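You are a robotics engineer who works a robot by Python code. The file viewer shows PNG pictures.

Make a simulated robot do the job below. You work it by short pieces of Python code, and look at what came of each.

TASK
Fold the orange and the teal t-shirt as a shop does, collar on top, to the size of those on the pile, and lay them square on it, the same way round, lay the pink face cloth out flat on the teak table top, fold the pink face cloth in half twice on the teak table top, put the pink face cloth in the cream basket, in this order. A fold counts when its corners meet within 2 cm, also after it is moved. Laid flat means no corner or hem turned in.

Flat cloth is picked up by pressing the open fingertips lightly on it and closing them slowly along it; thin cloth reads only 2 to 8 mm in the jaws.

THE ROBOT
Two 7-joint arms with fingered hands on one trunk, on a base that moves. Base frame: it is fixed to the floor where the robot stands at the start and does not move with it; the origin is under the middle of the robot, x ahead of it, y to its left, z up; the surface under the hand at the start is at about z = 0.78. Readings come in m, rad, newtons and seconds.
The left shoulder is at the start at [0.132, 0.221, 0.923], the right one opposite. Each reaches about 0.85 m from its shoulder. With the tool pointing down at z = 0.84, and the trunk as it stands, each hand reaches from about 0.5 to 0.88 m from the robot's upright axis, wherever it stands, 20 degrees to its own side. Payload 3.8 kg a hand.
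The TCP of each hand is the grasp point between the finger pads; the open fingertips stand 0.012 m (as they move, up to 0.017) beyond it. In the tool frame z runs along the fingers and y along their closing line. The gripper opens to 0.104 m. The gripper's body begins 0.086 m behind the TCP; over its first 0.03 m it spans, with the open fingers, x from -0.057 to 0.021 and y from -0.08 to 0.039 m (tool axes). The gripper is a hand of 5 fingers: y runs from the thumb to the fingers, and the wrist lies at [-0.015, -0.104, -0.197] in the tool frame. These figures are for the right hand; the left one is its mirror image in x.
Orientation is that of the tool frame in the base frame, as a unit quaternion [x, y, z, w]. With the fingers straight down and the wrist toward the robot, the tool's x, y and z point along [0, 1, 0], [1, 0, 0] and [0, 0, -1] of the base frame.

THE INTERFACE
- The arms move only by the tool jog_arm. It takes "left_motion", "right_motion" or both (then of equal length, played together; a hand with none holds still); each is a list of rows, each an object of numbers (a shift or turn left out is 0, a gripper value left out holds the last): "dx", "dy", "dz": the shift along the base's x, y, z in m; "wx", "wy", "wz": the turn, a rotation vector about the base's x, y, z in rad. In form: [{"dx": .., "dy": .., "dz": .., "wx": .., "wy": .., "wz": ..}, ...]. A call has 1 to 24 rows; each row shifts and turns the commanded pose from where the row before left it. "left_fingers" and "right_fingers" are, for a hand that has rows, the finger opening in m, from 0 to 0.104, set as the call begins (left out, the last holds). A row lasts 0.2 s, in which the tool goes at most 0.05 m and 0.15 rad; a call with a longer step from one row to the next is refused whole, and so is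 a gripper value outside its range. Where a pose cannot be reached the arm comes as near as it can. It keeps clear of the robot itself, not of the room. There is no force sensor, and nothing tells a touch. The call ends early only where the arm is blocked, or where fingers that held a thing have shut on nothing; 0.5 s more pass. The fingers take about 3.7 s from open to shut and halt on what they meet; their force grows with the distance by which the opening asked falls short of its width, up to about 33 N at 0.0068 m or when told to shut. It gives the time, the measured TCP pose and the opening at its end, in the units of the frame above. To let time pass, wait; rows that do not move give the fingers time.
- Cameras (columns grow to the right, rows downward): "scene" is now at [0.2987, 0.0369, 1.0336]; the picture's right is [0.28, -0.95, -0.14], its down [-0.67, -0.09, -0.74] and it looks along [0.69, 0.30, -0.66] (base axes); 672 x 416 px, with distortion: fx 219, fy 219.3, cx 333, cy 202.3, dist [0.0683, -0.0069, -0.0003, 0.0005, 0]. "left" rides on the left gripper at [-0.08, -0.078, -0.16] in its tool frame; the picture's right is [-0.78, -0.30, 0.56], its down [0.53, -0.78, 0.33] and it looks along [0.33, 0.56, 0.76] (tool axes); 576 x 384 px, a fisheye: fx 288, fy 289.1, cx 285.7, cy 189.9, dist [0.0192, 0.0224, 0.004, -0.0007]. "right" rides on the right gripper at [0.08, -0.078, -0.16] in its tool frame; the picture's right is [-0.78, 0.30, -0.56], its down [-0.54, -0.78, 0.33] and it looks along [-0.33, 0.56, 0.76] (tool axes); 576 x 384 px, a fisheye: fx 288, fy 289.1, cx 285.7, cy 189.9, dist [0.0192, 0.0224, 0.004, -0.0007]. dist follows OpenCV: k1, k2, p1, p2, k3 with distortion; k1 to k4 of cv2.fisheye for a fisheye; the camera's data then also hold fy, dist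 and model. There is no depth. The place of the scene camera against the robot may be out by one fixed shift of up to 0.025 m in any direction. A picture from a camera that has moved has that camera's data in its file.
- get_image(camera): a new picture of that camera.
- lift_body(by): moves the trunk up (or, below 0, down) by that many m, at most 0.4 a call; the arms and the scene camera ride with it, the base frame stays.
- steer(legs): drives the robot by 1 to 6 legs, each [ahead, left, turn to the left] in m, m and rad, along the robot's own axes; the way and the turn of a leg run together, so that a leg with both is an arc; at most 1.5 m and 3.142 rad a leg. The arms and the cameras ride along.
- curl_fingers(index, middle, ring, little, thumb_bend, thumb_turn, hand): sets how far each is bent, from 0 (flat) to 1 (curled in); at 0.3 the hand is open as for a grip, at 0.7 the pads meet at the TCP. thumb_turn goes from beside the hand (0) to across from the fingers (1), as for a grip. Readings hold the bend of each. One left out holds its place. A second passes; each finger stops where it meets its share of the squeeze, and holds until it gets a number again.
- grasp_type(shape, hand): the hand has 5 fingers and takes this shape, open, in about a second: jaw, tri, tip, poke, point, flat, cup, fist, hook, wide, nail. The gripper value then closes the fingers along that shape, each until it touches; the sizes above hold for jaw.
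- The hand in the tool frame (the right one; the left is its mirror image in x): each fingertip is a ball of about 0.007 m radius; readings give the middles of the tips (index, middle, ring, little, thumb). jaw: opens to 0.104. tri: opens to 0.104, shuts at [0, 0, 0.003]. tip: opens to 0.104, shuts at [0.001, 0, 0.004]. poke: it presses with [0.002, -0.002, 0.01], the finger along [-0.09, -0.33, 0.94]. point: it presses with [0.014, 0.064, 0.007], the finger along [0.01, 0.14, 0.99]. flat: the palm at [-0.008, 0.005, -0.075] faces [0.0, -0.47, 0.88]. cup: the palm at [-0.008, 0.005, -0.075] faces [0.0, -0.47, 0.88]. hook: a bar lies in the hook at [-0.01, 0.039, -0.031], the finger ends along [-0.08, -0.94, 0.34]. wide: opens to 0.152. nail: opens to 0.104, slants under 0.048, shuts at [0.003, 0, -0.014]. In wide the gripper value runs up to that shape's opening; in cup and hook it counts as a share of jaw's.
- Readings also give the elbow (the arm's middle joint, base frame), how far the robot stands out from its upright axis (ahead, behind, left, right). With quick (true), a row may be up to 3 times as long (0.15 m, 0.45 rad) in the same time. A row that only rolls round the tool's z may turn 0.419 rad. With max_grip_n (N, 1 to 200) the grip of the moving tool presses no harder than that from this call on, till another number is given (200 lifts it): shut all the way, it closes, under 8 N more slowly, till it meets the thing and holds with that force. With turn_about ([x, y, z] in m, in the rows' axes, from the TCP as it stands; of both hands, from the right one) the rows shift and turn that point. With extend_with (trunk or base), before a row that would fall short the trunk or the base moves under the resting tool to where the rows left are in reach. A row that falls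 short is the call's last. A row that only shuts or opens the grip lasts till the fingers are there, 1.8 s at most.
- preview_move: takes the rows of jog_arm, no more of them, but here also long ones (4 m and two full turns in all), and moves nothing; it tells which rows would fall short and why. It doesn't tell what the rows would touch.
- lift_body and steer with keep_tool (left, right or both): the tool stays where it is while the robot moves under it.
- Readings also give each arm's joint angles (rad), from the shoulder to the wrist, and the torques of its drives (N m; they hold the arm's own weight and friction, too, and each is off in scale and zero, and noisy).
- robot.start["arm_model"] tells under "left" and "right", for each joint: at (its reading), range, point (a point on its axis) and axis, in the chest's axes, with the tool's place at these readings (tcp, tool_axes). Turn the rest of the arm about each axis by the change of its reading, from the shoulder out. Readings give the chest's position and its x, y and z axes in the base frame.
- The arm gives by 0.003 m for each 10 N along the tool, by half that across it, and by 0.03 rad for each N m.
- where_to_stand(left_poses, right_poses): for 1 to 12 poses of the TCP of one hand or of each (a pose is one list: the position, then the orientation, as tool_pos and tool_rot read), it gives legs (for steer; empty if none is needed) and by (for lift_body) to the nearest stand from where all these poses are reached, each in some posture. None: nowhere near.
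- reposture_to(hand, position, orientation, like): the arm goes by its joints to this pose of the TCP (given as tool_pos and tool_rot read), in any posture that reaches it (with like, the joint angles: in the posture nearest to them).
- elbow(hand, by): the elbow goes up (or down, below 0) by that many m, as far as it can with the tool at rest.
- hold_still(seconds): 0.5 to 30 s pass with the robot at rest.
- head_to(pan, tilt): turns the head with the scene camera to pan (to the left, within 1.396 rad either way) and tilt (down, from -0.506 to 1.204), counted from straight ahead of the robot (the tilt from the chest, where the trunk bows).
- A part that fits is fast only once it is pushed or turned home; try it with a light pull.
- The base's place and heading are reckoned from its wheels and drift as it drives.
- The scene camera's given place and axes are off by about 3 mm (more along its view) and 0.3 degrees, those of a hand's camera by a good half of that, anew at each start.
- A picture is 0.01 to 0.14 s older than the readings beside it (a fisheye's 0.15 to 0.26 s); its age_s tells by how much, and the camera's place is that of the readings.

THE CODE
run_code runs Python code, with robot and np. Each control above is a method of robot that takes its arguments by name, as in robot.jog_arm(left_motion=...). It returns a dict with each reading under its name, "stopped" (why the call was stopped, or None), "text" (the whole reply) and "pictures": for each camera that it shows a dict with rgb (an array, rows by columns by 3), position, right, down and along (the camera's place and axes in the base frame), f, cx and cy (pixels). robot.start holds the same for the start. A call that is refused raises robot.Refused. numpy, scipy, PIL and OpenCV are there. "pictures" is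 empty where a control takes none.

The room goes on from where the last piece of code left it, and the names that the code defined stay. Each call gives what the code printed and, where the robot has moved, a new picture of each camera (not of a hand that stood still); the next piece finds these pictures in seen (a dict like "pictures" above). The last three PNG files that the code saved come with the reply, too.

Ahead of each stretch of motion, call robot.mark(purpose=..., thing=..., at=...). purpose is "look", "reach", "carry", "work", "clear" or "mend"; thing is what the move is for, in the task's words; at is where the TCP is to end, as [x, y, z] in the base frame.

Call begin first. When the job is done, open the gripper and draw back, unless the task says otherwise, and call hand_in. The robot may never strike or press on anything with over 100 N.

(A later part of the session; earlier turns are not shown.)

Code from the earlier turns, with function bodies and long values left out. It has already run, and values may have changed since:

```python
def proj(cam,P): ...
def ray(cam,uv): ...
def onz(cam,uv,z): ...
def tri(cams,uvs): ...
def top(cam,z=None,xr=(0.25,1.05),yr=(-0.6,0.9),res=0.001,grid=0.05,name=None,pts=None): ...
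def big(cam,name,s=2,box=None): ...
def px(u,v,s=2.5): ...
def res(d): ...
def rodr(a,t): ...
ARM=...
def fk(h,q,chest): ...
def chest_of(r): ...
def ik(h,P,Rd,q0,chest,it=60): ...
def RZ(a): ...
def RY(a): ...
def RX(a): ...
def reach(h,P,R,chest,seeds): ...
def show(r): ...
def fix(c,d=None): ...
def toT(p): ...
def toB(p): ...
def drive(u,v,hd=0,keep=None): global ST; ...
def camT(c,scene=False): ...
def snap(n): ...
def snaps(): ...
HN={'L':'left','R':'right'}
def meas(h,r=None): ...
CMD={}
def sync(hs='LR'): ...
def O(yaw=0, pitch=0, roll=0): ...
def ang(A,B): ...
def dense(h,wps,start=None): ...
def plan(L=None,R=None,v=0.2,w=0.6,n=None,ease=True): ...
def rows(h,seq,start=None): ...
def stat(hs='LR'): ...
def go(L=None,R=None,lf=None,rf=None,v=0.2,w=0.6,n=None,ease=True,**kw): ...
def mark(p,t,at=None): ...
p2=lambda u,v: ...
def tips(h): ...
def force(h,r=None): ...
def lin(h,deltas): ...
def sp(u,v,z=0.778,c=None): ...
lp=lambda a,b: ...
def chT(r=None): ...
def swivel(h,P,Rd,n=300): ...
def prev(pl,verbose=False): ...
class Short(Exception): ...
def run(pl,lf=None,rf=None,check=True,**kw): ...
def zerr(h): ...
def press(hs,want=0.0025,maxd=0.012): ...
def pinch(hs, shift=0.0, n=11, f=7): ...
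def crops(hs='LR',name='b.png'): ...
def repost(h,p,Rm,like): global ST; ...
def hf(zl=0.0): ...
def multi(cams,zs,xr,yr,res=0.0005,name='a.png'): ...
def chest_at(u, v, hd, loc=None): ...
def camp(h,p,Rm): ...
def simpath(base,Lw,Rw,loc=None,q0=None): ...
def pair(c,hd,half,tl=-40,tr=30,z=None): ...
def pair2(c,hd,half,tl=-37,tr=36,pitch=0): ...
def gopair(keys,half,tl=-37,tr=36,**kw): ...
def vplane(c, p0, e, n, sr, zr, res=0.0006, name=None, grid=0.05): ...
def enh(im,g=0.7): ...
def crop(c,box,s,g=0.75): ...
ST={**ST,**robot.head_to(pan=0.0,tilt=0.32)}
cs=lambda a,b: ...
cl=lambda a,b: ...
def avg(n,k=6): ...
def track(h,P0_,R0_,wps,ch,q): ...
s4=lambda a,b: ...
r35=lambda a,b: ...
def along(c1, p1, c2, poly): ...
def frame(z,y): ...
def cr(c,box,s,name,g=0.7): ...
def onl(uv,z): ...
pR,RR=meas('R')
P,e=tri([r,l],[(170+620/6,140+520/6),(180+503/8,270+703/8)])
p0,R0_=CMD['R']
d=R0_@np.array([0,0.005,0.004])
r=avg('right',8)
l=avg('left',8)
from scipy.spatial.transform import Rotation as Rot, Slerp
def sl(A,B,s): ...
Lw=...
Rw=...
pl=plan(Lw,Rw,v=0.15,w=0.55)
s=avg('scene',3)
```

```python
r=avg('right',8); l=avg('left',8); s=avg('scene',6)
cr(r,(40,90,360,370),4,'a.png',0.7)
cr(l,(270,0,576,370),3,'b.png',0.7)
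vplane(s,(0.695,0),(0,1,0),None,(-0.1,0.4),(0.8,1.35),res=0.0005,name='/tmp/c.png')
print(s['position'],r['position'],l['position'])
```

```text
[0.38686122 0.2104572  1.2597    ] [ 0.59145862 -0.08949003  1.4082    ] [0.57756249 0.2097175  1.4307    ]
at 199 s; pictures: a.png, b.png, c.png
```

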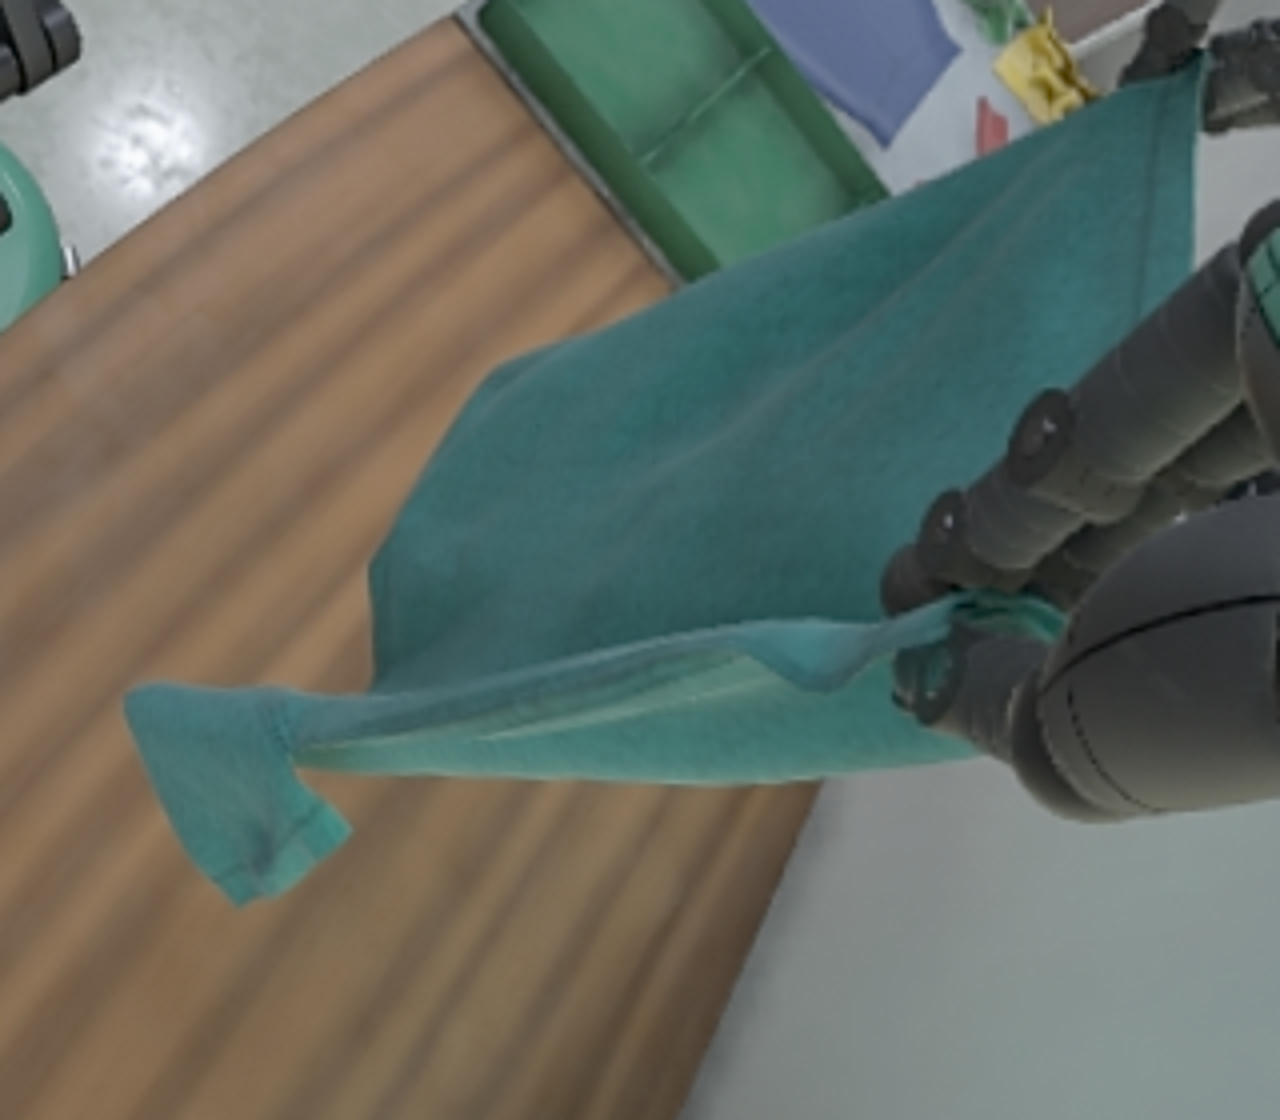

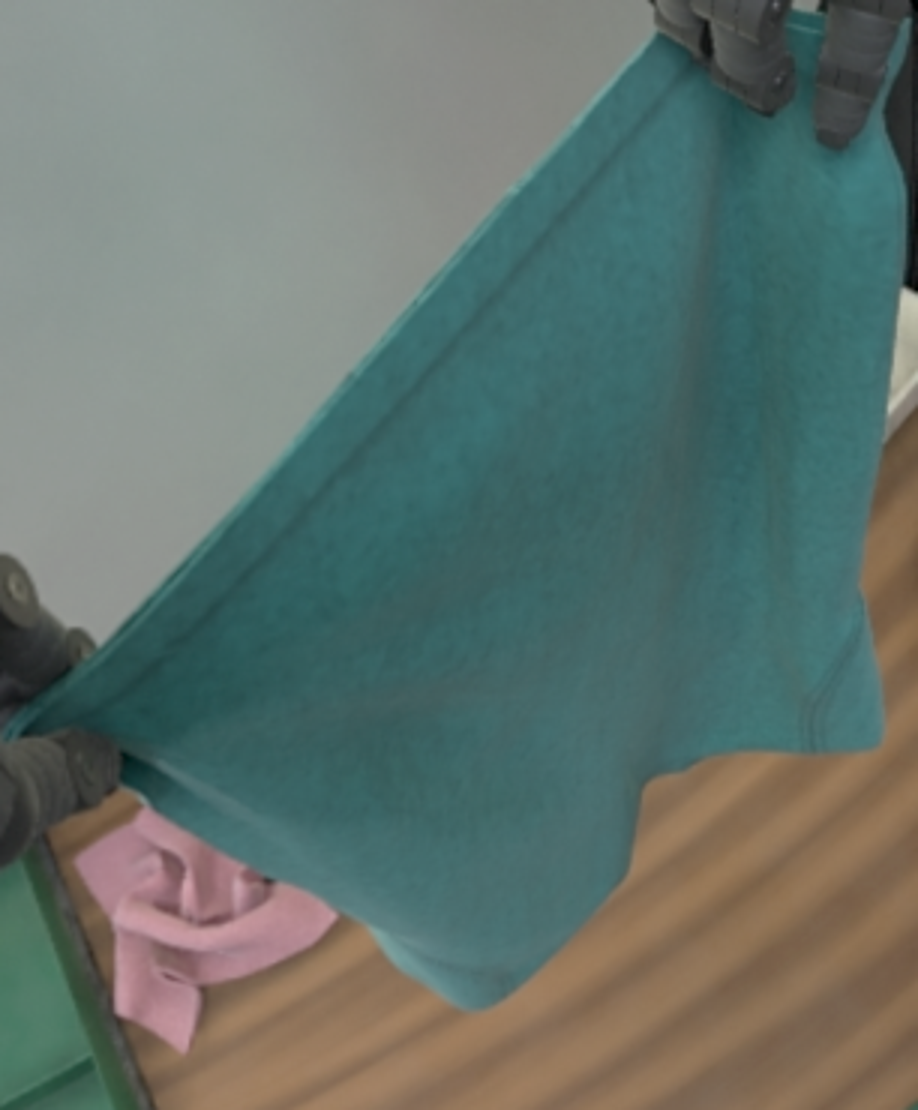

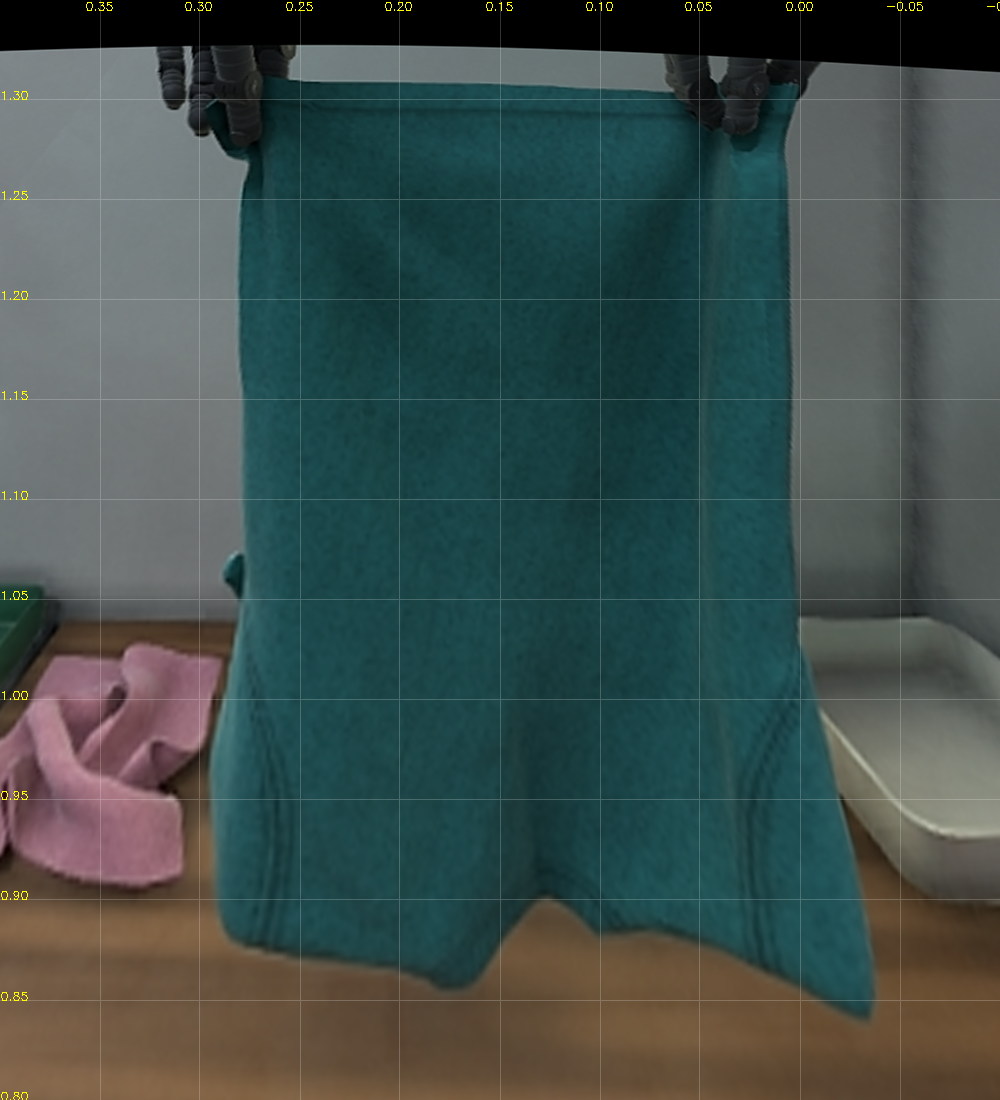

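```python
def vp(v,z): return proj(s,np.array([0.695,v,z]))
def rp(x,y): return (40+x/4,90+y/4)
def lp(x,y): return (270+x/3,y/3)
print('bend R',tri([s,r,l],[vp(-0.036,0.84),rp(128,700),lp(880,745)]))
print('armpit R',tri([s,r,l],[vp(0.0,1.022),rp(297,750),lp(862,595)]))
print('shoulder R',tri([s,l],[vp(0.018,0.864),lp(815,752)]))
print('neck R',tri([s,l],[vp(0.10,0.882),lp(690,770)]))
print('neck L',tri([s,l],[vp(0.17,0.856),lp(628,875)]))
print('shoulder L',tri([s,l],[vp(0.265,0.875),lp(505,998)]))
for nm,uv in (('cuffA',rp(240,905)),('cuffB',rp(350,830))):
    d=ray(r,uv)[0]
    for z in (0.88,0.92,0.96,1.0,1.04,1.08):
        P=r['position']+d*(z-r['position'][2])/d[2];print(nm,P.round(3))
d=ray(s,vp(0.283,1.065))[0]
for u in (0.72,0.76,0.8,0.84): print('Ltip',(s['position']+d*(u-s['position'][0])/d[0]).round(3))
```

```text
bend R (array([0.62986256, 0.01585998, 0.92885696]), [0.0003, 0.0002, 0.0004])
armpit R (array([0.66988841, 0.01507649, 1.04159195]), [0.0019, 0.0013, 0.0025])
shoulder R (array([0.65432098, 0.04148169, 0.91622263]), [0.0018, 0.0018])
neck R (array([0.70748897, 0.091596  , 0.86681949]), [0.0039, 0.0039])
neck L (array([0.68123247, 0.16547647, 0.87448055]), [0.0064, 0.0064])
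shoulder L (array([0.65995409, 0.25767822, 0.91878559]), [0.0011, 0.0011])
cuffA [ 0.725 -0.011  0.88 ]
cuffA [ 0.715 -0.017  0.92 ]
cuffA [ 0.705 -0.023  0.96 ]
cuffA [ 0.695 -0.029  1.   ]
cuffA [ 0.684 -0.035  1.04 ]
cuffA [ 0.674 -0.041  1.08 ]
cuffB [0.748 0.048 0.88 ]
cuffB [0.736 0.038 0.92 ]
cuffB [0.724 0.027 0.96 ]
cuffB [0.712 0.017 1.   ]
cuffB [0.701 0.006 1.04 ]
cuffB [ 0.689 -0.004  1.08 ]
Ltip [0.72  0.289 1.049]
Ltip [0.76  0.298 1.024]
Ltip [0.8   0.308 0.999]
Ltip [0.84  0.317 0.973]
at 199 s; pictures: none, as the robot has not moved
```

```python
qL0=np.array([1.2,0.5,-1.2,1.3,1.0,-1.2,0.3]);qR0=qL0.copy()
# get natural table postures by tracking from now
ch=chest_at(0.171,0.199,1.5)
oL=track('L',*CMD['L'],[([0.72,0.33,0.85],O(-20,5,0))],ch,np.array(ST['left_joint angles']))
oR=track('R',*CMD['R'],[([0.72,0.05,0.85],O(20,5,0))],ch,np.array(ST['right_joint angles']))
qL0,qR0=oL[-1][1],oR[-1][1];print(qL0.round(2),qR0.round(2),oL[-1][0],oR[-1][0])
q0={'L':qL0,'R':qR0}
print('left fold')
for base in [(0.19,0.13,0),(0.19,0.10,12),(0.17,0.05,20)]:
    print(base)
    simpath(base,[([0.60,0.36,0.79],O(-70)),([0.60,0.22,0.92],O(-70)),([0.60,0.08,0.80],O(-70))],[([0.885,0.26,0.79],O(55)),([0.885,0.22,0.83],O(55)),([0.885,0.18,0.80],O(55))],q0=q0)
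print('half')
for base in [(0.17,0.13,0),(0.10,0.13,0)]:
    W=[pair2(c,0,0.065,-37,37,p) for c,p in (([0.885,0.13,0.795],10),([0.69,0.13,0.97],0),([0.51,0.13,0.81],-10))]
    simpath(base,[w[0] for w in W],[w[1] for w in W],q0=q0)
```

```text
[ 1.95  0.9  -2.01  1.98  0.92 -0.76  1.04] [ 1.2   1.05 -1.16  2.04  0.83 -1.03  0.72] 3.52129626119333e-05 0.00011742631111229829
left fold
(0.19, 0.13, 0)
0  L e0.000 m0.30(j3) elb[0.33 0.63 1.11] wr[0.58 0.46 0.99] R e0.032 m0.30(j2) elb[ 0.54 -0.03  1.05] wr[0.8  0.15 0.99] cams 0.322
1  L e0.000 m0.28(j4) elb[0.4  0.59 1.17] wr[0.58 0.32 1.12] R e0.006 m0.07(j4) elb[ 0.53 -0.    1.07] wr[0.83 0.12 1.03] cams 0.298
2  L e0.000 m0.39(j3) elb[0.52 0.46 1.16] wr[0.58 0.18 1.  ] R e0.002 m0.07(j4) elb[0.53 0.   1.06] wr[0.84 0.09 1.  ] cams 0.279
(0.19, 0.1, 12)
0  L e0.000 m0.49(j3) elb[0.31 0.6  1.11] wr[0.58 0.46 0.99] R e0.000 m0.41(j2) elb[ 0.57 -0.02  1.03] wr[0.84 0.17 0.99] cams 0.322
1  L e0.000 m0.46(j4) elb[0.36 0.56 1.18] wr[0.58 0.32 1.12] R e0.000 m0.62(j2) elb[ 0.58 -0.08  1.03] wr[0.84 0.13 1.03] cams 0.298
2  L e0.000 m0.38(j3) elb[0.47 0.44 1.18] wr[0.58 0.18 1.  ] R e0.000 m0.73(j2) elb[ 0.58 -0.12  1.02] wr[0.84 0.09 1.  ] cams 0.279
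(0.17, 0.05, 20)
0  L e0.000 m0.59(j3) elb[0.28 0.54 1.11] wr[0.58 0.46 0.99] R e0.000 m0.18(j4) elb[0.56 0.   1.05] wr[0.84 0.17 0.99] cams 0.322
1  L e0.000 m0.62(j3) elb[0.32 0.51 1.18] wr[0.58 0.32 1.12] R e0.000 m0.67(j2) elb[ 0.59 -0.09  1.04] wr[0.84 0.13 1.03] cams 0.298
2  L e0.000 m0.45(j3) elb[0.41 0.42 1.15] wr[0.58 0.18 1.  ] R e0.000 m0.79(j2) elb[ 0.59 -0.13  1.02] wr[0.84 0.09 1.  ] cams 0.279
half
0  L e0.000 m0.52(j3) elb[0.52 0.43 1.1 ] wr[0.78 0.27 0.98] R e0.000 m0.80(j2) elb[ 0.5  -0.18  1.01] wr[ 0.78 -0.01  0.98] cams 0.096
1  L e0.000 m0.51(j3) elb[0.43 0.54 1.22] wr[0.62 0.27 1.17] R e0.000 m0.55(j4) elb[ 0.46 -0.28  1.07] wr[ 0.62 -0.01  1.17] cams 0.096
2  L e0.000 m0.06(j4) elb[0.42 0.57 1.14] wr[0.47 0.27 1.02] R e0.000 m0.06(j4) elb[ 0.38 -0.33  1.  ] wr[ 0.47 -0.01  1.02] cams 0.096
0  L e0.019 m0.39(j4) elb[0.45 0.3  1.04] wr[0.76 0.27 0.97] R e0.009 m0.20(j4) elb[ 0.45 -0.06  1.04] wr[ 0.77 -0.01  0.98] cams 0.096
1  L e0.122 m0.50(j4) elb[0.45 0.35 1.14] wr[0.76 0.25 1.2 ] R e0.129 m0.22(j4) elb[ 0.45 -0.05  1.15] wr[0.77 0.02 1.2 ] cams 0.096
2  L e0.211 m0.39(j6) elb[0.42 0.34 0.97] wr[0.72 0.22 0.98] R e0.236 m0.30(j4) elb[ 0.45 -0.04  1.05] wr[0.75 0.05 0.97] cams 0.096
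at 199 s; pictures: none, as the robot has not moved
```

```python
def sim2(base,Lw,Rw,st=None,q0=None):
    ch=chest_at(*base);res={}
    for h,w in (('L',Lw),('R',Rw)):
        if not w: continue
        q=np.array(q0[h] if q0 else ST[HN[h]+'_joint angles'],float)
        p0,R0_=fk(HN[h],q,ch)[:2]
        o=track(h,p0,R0_,w,ch,q);rg=ARM[HN[h]]['rg']
        for i,(e,q,pt) in enumerate(o):
            m=np.minimum(q-rg[:,0],rg[:,1]-q)
            print(h,i,'e%.3f m%.2f(j%d)'%(e,m.min(),m.argmin()+1),'elb',pt[3].round(2),'wr',pt[5].round(2),'q',q.round(2))
        res[h]=q
    return res
q=sim2((-0.01,0.194,1.5),[([0.51,0.27,1.20],O(-8,12,0)),([0.58,0.27,1.15],O(-5,10,0)),([0.66,0.27,1.08],O(0,10,0))],
 [([0.49,0.03,1.20],O(100,10,-15)),([0.55,0.03,1.15],O(95,10,-15)),([0.63,0.03,1.08],O(90,10,-15))])
q=sim2((0.225,0.15,0),[([0.66,0.27,1.08],O(0,10,0)),([0.80,0.27,0.94],O(0,10,0)),([0.905,0.26,0.80],O(0,10,0))],
 [([0.63,0.03,1.08],O(90,10,-15)),([0.77,0.03,0.94],O(90,10,-15)),([0.87,0.02,0.80],O(90,15,-15))],q0=q)
```

```text
L 0 e0.000 m0.46(j1) elb [0.22 0.58 1.28] wr [0.37 0.3  1.37] q [ 2.51  0.69 -1.65  1.81  1.52 -1.34  1.01]
L 1 e0.000 m0.58(j1) elb [0.26 0.56 1.26] wr [0.44 0.3  1.33] q [ 2.39  0.58 -1.74  1.64  1.44 -1.24  1.  ]
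L 2 e0.000 m0.73(j1) elb [0.29 0.52 1.23] wr [0.52 0.28 1.26] q [ 2.24  0.44 -1.83  1.39  1.32 -1.12  1.03]
R 0 e0.000 m0.28(j6) elb [ 0.28 -0.22  1.13] wr [ 0.48 -0.11  1.37] q [ 1.75  0.81 -0.72  1.47  2.05 -1.72 -0.87]
R 1 e0.000 m0.38(j6) elb [ 0.29 -0.21  1.12] wr [ 0.53 -0.11  1.32] q [ 1.69  0.77 -0.78  1.37  1.94 -1.63 -0.96]
R 2 e0.000 m0.49(j6) elb [ 0.31 -0.18  1.1 ] wr [ 0.59 -0.11  1.25] q [ 1.64  0.65 -0.85  1.11  1.82 -1.52 -1.13]
L 0 e0.000 m0.14(j4) elb [0.42 0.6  1.23] wr [0.52 0.28 1.26] q [ 2.52  0.99 -1.78  2.37  1.37 -1.42  1.4 ]
L 1 e0.000 m0.51(j4) elb [0.5  0.56 1.19] wr [0.66 0.28 1.12] q [ 2.17  0.8  -2.01  2.01  0.94 -1.08  1.44]
L 2 e0.000 m0.49(j3) elb [0.56 0.49 1.12] wr [0.77 0.27 0.98] q [ 1.83  0.49 -2.08  1.43  0.77 -0.77  1.47]
R 0 e0.000 m0.32(j4) elb [ 0.42 -0.33  1.08] wr [ 0.59 -0.11  1.25] q [ 1.39  1.15 -0.68  2.19  1.99 -1.27 -0.58]
R 1 e0.000 m0.77(j4) elb [ 0.47 -0.29  1.03] wr [ 0.73 -0.11  1.11] q [ 1.23  0.9  -0.88  1.74  1.77 -1.16 -0.98]
R 2 e0.000 m0.89(j6) elb [ 0.51 -0.21  0.98] wr [ 0.83 -0.13  0.96] q [ 1.16  0.57 -0.91  1.05  1.85 -1.11 -1.53]
at 199 s; pictures: none, as the robot has not moved
```

```python
mark('carry','teal t-shirt',[0.51,0.27,1.2])
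drive(-0.01,0.194,1.5);sync()
ST={**ST,**robot.head_to(pan=0.0,tilt=0.62)}
go([([0.51,0.27,1.21],O(-8,12,0))],[([0.49,0.03,1.21],O(100,10,-15))],v=0.12)
r=avg('right',4); l=avg('left',4); s=avg('scene',4)
cr(s,(150,0,550,400),3,'a.png',0.8)
```

```text
base [-0.005  0.19   0.   ] 1.69 None
L [0.5098 0.27   1.2102] err mm [-0.2 -0.   0.2] deg 0.2 gap 0.0 elb [0.23 0.58 1.28] q [ 2.52  0.68 -1.63  1.8   1.54 -1.36  1.  ] tq [10.58, -0.99, 6.19, -4.32, -0.74, 0.42, -0.05]
R [0.4893 0.0295 1.2102] err mm [-0.7 -0.5  0.2] deg 0.4 gap 0.0 elb [ 0.29 -0.22  1.13] q [ 1.76  0.8  -0.69  1.47  2.05 -1.75 -0.84] tq [18.66, -0.18, 5.42, 0.1, 0.61, 0.99, 0.0]
at 204 s; pictures: scene, right, left, a.png
```

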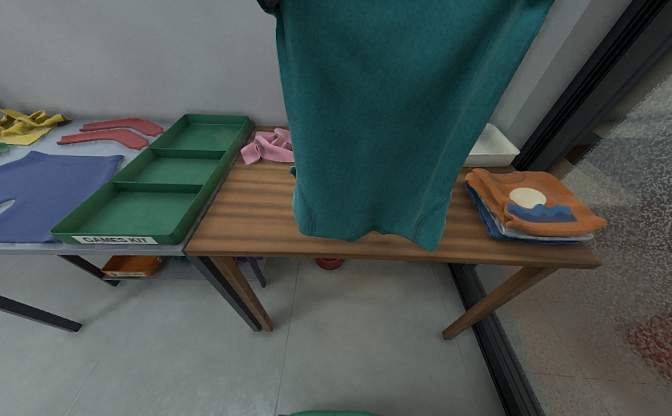

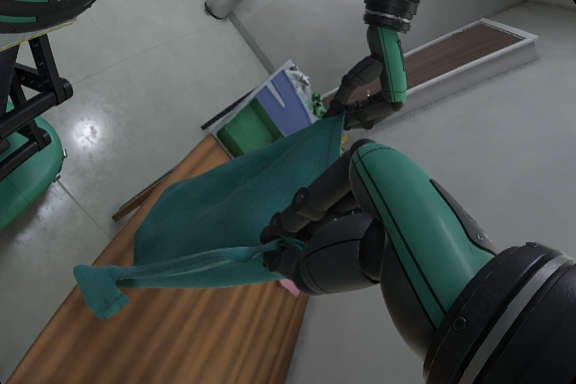

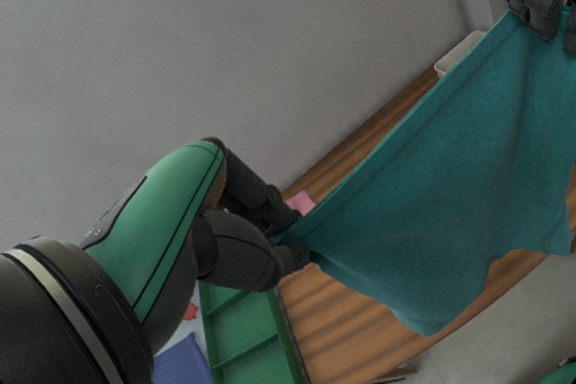

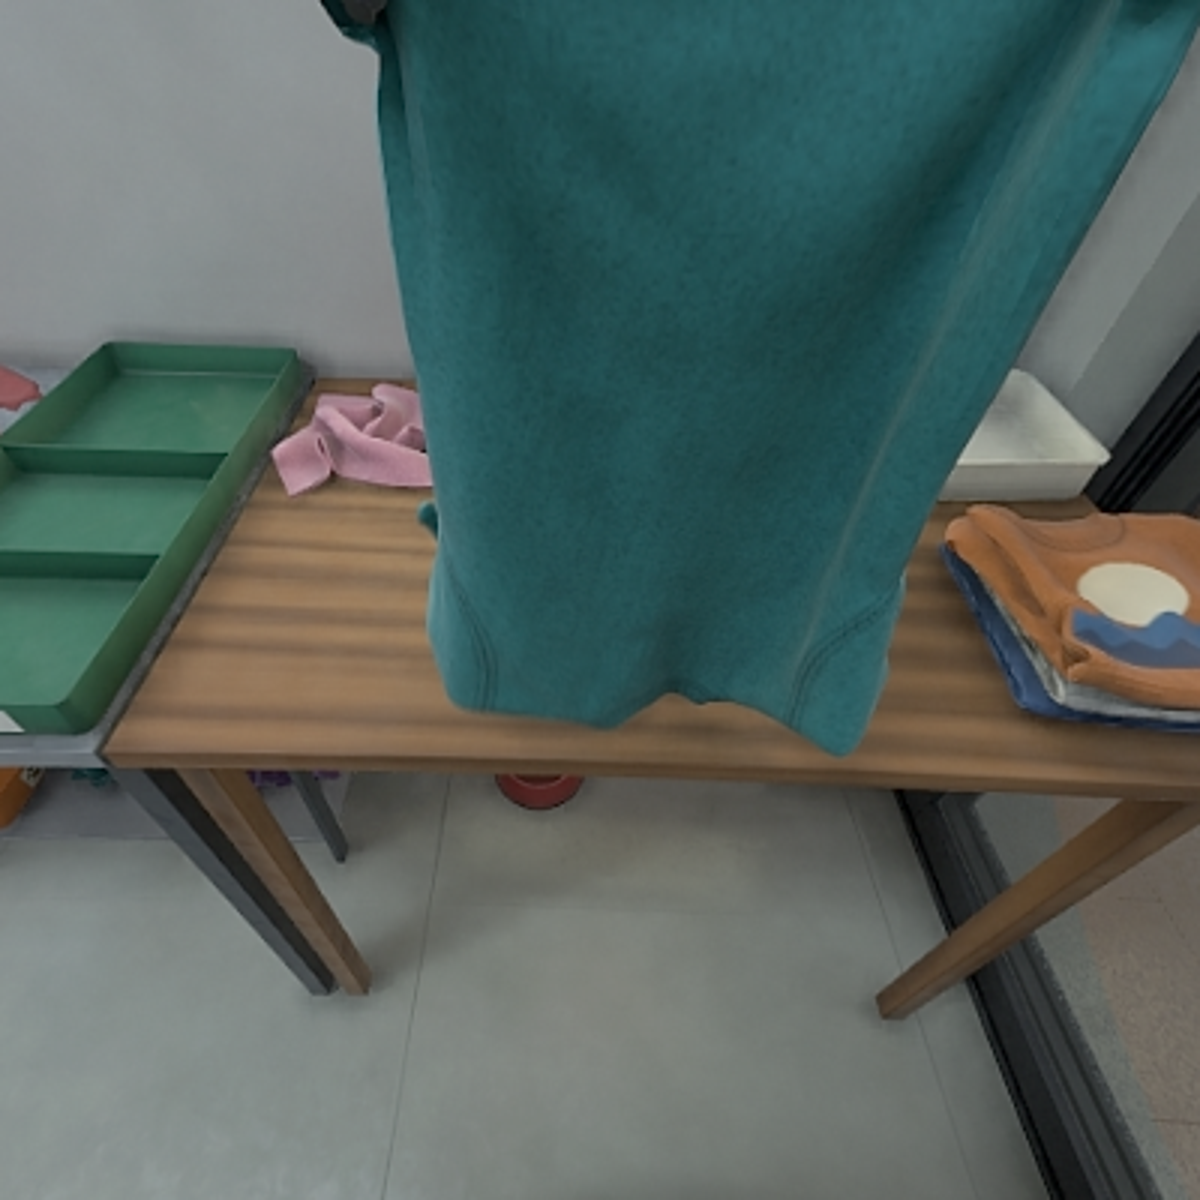

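```python
mark('carry','teal t-shirt',[0.63,0.27,1.09])
go([([0.555,0.268,1.16],O(-5,10,0)),([0.635,0.265,1.09],O(0,10,0))],[([0.53,0.028,1.16],O(96,10,-15)),([0.61,0.025,1.09],O(92,10,-15))],v=0.12)
r=avg('right',4); l=avg('left',4); s=avg('scene',4)
cr(s,(200,30,520,290),4,'a.png',0.8)
cr(r,(40,90,360,370),3,'b.png',0.7)
```

```text
L [0.6341 0.2659 1.0902] err mm [-0.9  0.9  0.2] deg 0.3 gap 0.0 elb [0.29 0.53 1.24] q [ 2.27  0.49 -1.8   1.52  1.31 -1.18  1.09] tq [14.89, 0.74, 6.96, -2.84, -0.86, 0.36, 0.04]
R [0.6094 0.0248 1.09  ] err mm [-0.6 -0.2  0. ] deg 0.3 gap 0.0 elb [ 0.31 -0.19  1.09] q [ 1.61  0.71 -0.81  1.23  1.84 -1.55 -1.09] tq [22.1, 1.14, 6.4, 1.66, 0.56, 1.09, 0.08]
at 207 s; pictures: scene, right, left, a.png, b.png
```

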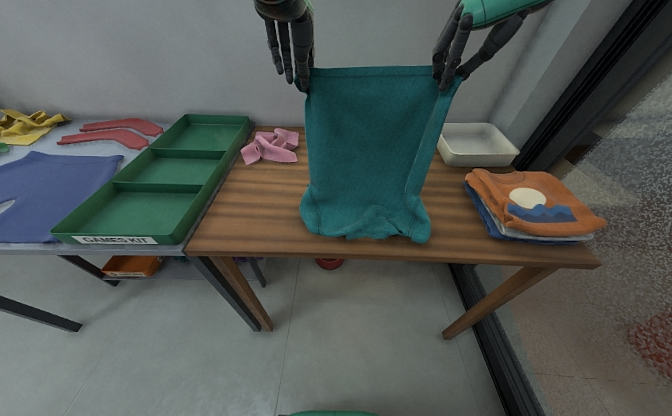

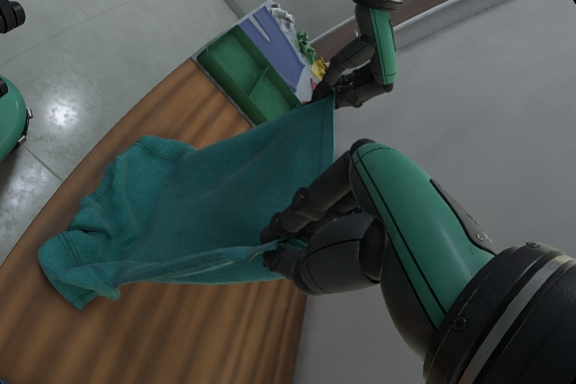

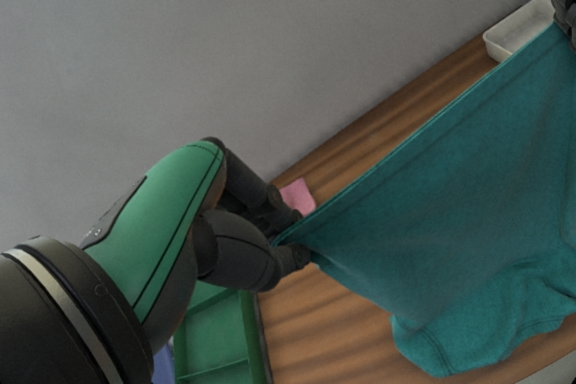

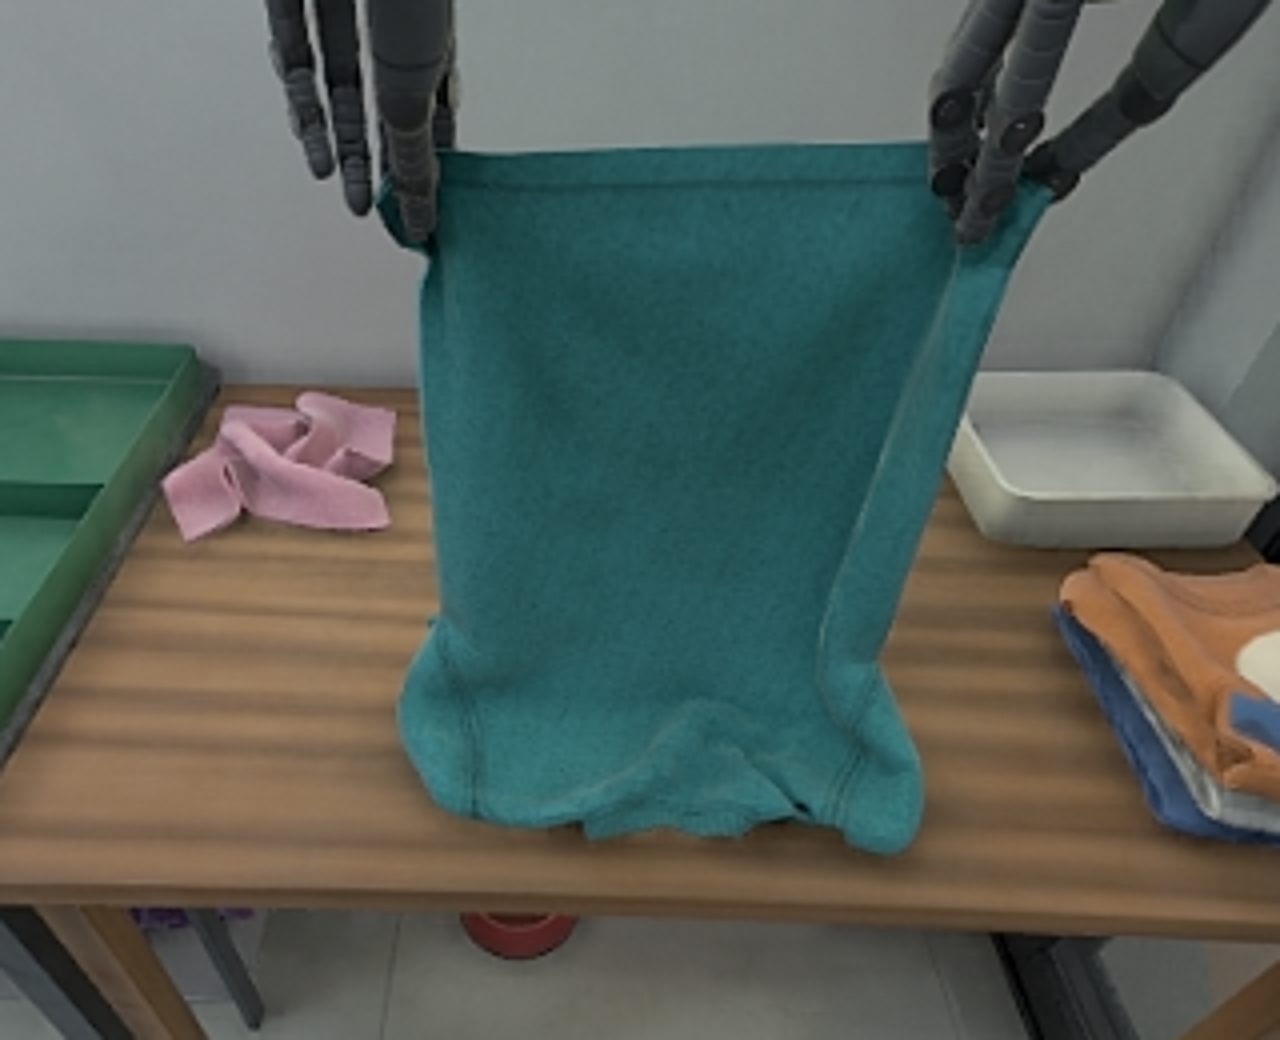

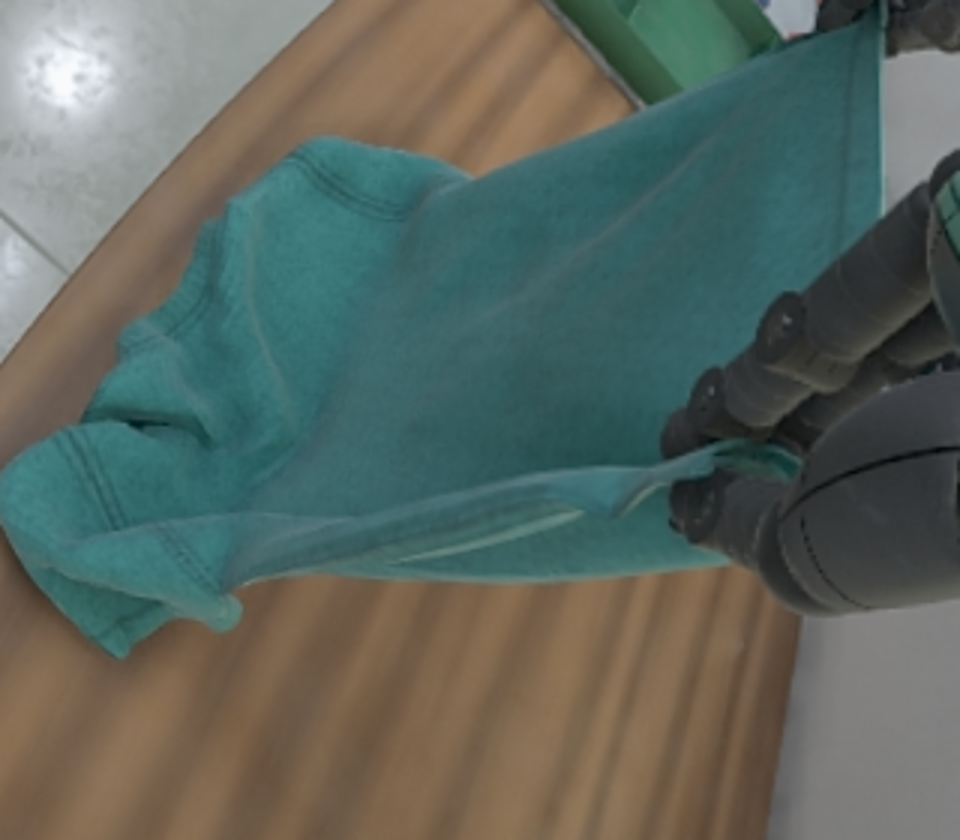

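```python
mark('mend','teal t-shirt',[0.40,0.27,0.97])
go([([0.60,0.266,1.17],O(-3,10,0)),([0.52,0.27,1.225],O(-6,12,0))],[([0.575,0.026,1.17],O(95,10,-15)),([0.495,0.03,1.225],O(98,10,-15))],v=0.16)
drive(-0.14,0.19,1.7);sync()
stat()
r=avg('right',4); l=avg('left',4); s=avg('scene',4)
cr(s,(200,0,560,330),3,'a.png',0.8)
cr(r,(40,90,360,370),3,'b.png',0.7)
top(s,z=0.78,xr=(0.35,1.1),yr=(-0.45,0.65),res=0.001,name='/tmp/c.png');
```

```text
L [0.5188 0.27   1.2256] err mm [-1.2 -0.   0.6] deg 0.1 gap 0.0 elb [0.23 0.57 1.29] q [ 2.53  0.64 -1.63  1.73  1.54 -1.39  1.  ] tq [11.59, -0.28, 6.18, -3.93, -0.8, 0.44, 0.0]
R [0.4929 0.0301 1.2257] err mm [-2.1  0.1  0.7] deg 0.4 gap 0.0 elb [ 0.29 -0.21  1.14] q [ 1.82  0.78 -0.71  1.43  2.03 -1.75 -0.81] tq [19.71, -0.76, 5.29, 0.13, 0.51, 1.05, 0.04]
base [-0.137  0.192  0.   ] 1.63 None
L [0.3848 0.2716 1.2258] err mm [0. 0. 0.] deg 0.0 gap 0.0 elb [0.09 0.57 1.29] q [ 2.54  0.64 -1.63  1.73  1.54 -1.39  1.  ] tq [10.96, -0.48, 6.14, -4.15, -0.77, 0.44, -0.04]
R [0.3601 0.0316 1.226 ] err mm [0. 0. 0.] deg 0.0 gap 0.0 elb [ 0.16 -0.21  1.15] q [ 1.82  0.78 -0.71  1.43  2.03 -1.75 -0.81] tq [19.11, -0.56, 5.26, 0.38, 0.5, 1.07, 0.06]
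at 212 s; pictures: scene, right, left, a.png, b.png, c.png
```

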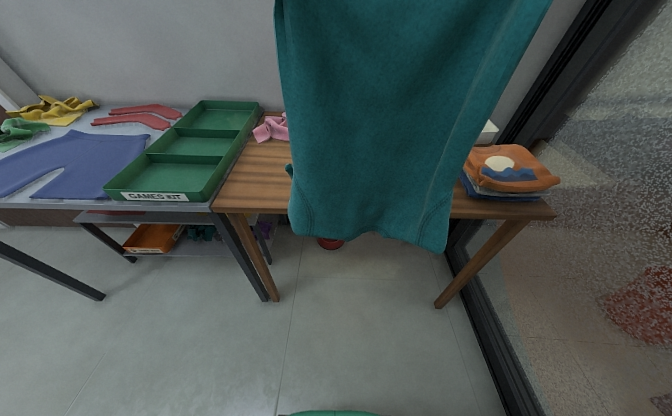

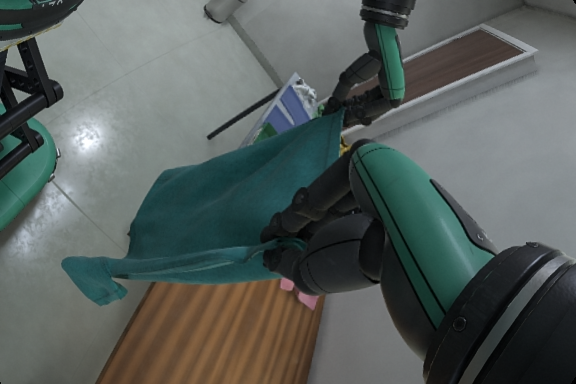

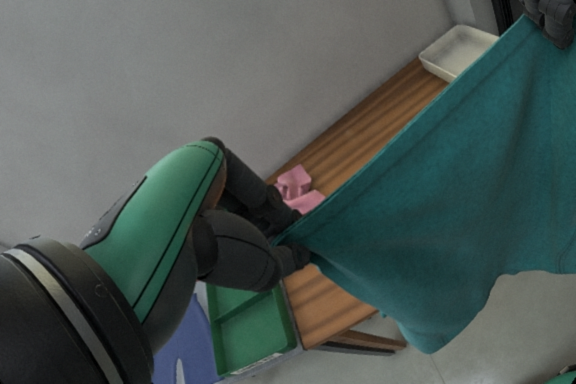

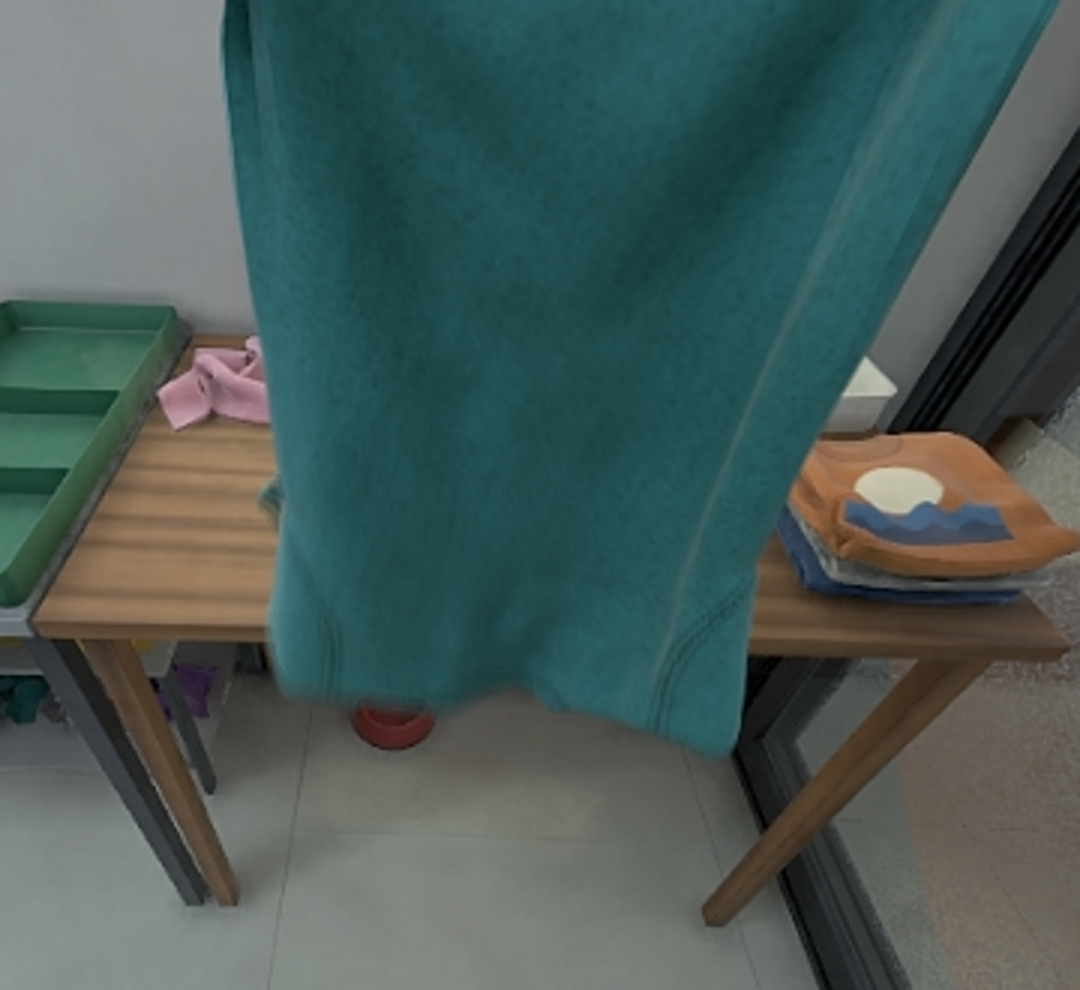

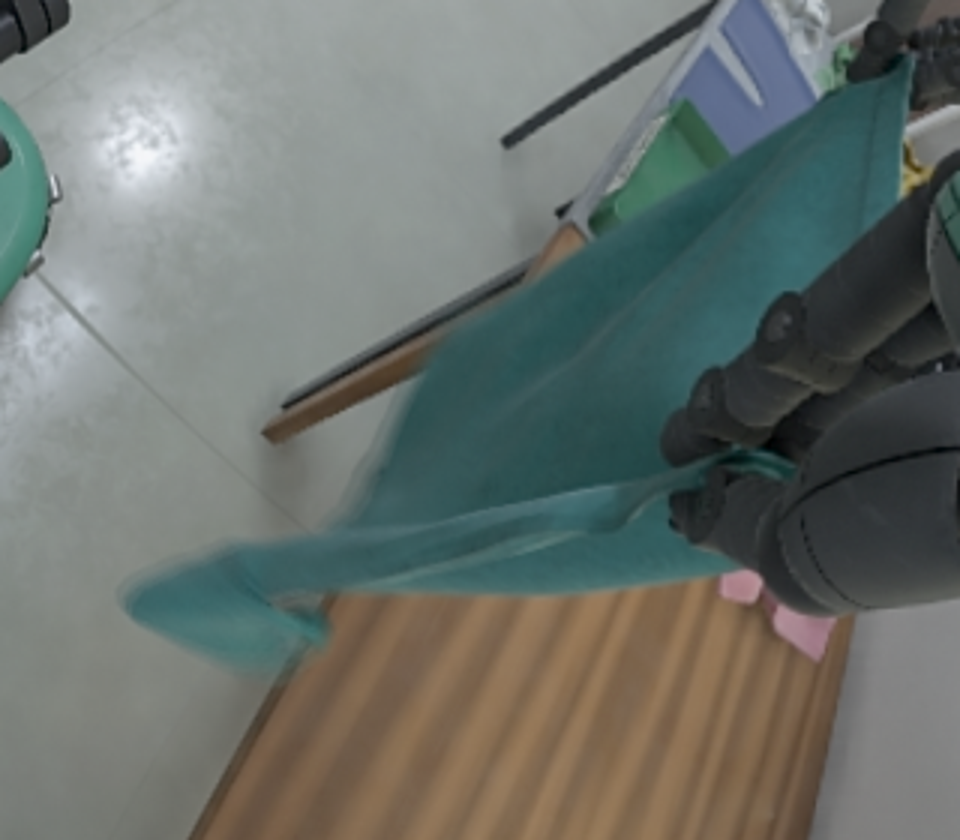

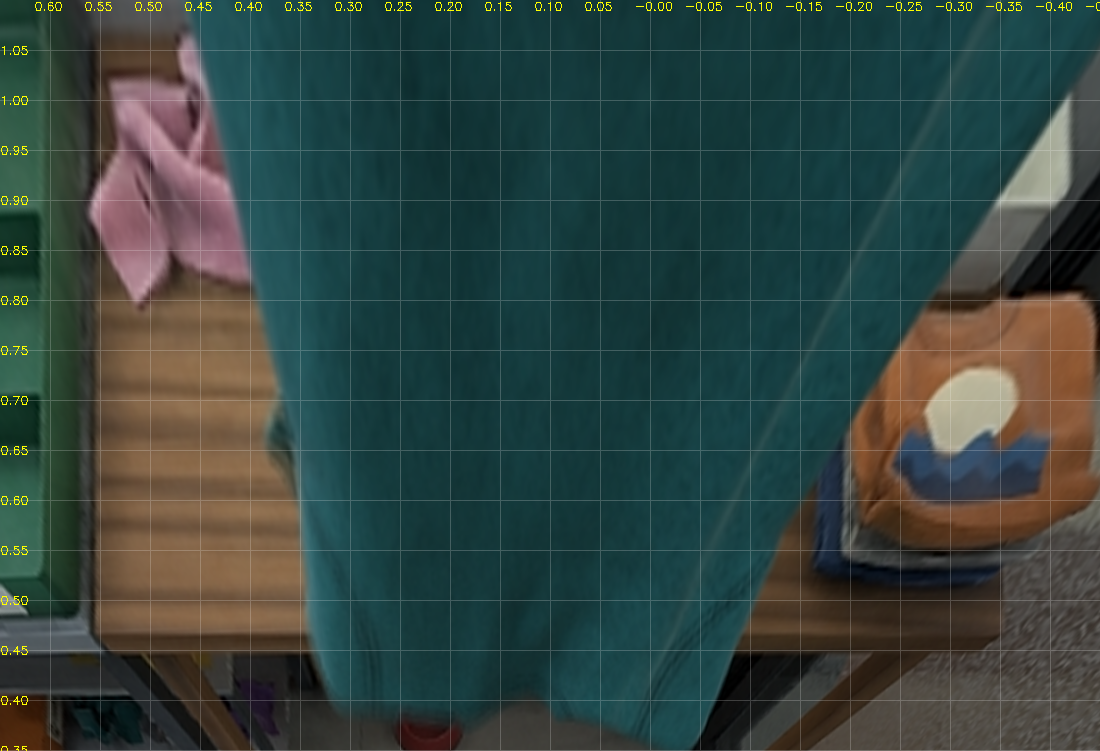

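```python
mark('carry','teal t-shirt',[0.55,0.27,0.87])
Lw=[([0.385,0.27,1.02],O(-4,10,0)),([0.43,0.27,0.925],O(0,10,0)),([0.54,0.27,0.87],O(0,10,0))]
Rw=[([0.36,0.03,1.02],O(96,10,-15)),([0.405,0.03,0.925],O(93,10,-15)),([0.505,0.03,0.87],O(90,12,-15))]
sim2((-0.137,0.192,1.63),Lw,Rw)
go(Lw,Rw,v=0.15)
r=snap('right'); l=snap('left'); s=snap('scene')
cr(s,(200,100,520,380),4,'a.png',0.8)
cr(r,(40,90,360,370),3,'b.png',0.7)
```

```text
L 0 e0.000 m0.41(j4) elb [0.12 0.6  1.22] wr [0.25 0.29 1.2 ] q [ 2.3   0.73 -1.87  2.1   1.15 -1.2   1.39]
L 1 e0.000 m0.55(j4) elb [0.16 0.57 1.19] wr [0.29 0.28 1.1 ] q [ 2.12  0.62 -1.99  1.96  0.91 -1.12  1.55]
L 2 e0.000 m0.56(j3) elb [0.19 0.52 1.15] wr [0.4  0.28 1.05] q [ 1.94  0.41 -2.01  1.45  0.93 -0.88  1.38]
R 0 e0.000 m0.66(j4) elb [ 0.09 -0.27  1.06] wr [ 0.34 -0.11  1.19] q [ 1.25  1.09 -0.71  1.85  1.99 -1.34 -1.01]
R 1 e0.000 m0.79(j4) elb [ 0.09 -0.26  1.02] wr [ 0.38 -0.11  1.1 ] q [ 1.13  1.02 -0.8   1.72  1.88 -1.2  -1.15]
R 2 e0.000 m0.79(j6) elb [ 0.15 -0.19  1.01] wr [ 0.47 -0.11  1.04] q [ 1.22  0.71 -0.86  1.2   1.82 -1.22 -1.39]
L [0.5402 0.2697 0.8697] err mm [ 0.2 -0.3 -0.3] deg 0.2 gap 0.0 elb [0.19 0.52 1.15] q [ 1.92  0.42 -1.99  1.44  0.92 -0.89  1.37] tq [16.14, -0.17, 7.13, -2.26, -0.76, 0.16, -0.02]
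R [0.5059 0.03   0.8692] err mm [ 0.9 -0.  -0.8] deg 0.3 gap 0.0 elb [ 0.15 -0.19  1.01] q [ 1.22  0.71 -0.86  1.19  1.82 -1.22 -1.39] tq [22.02, 2.69, 6.9, 2.39, 0.74, 0.9, 0.06]
at 217 s; pictures: scene, right, left, a.png, b.png
```

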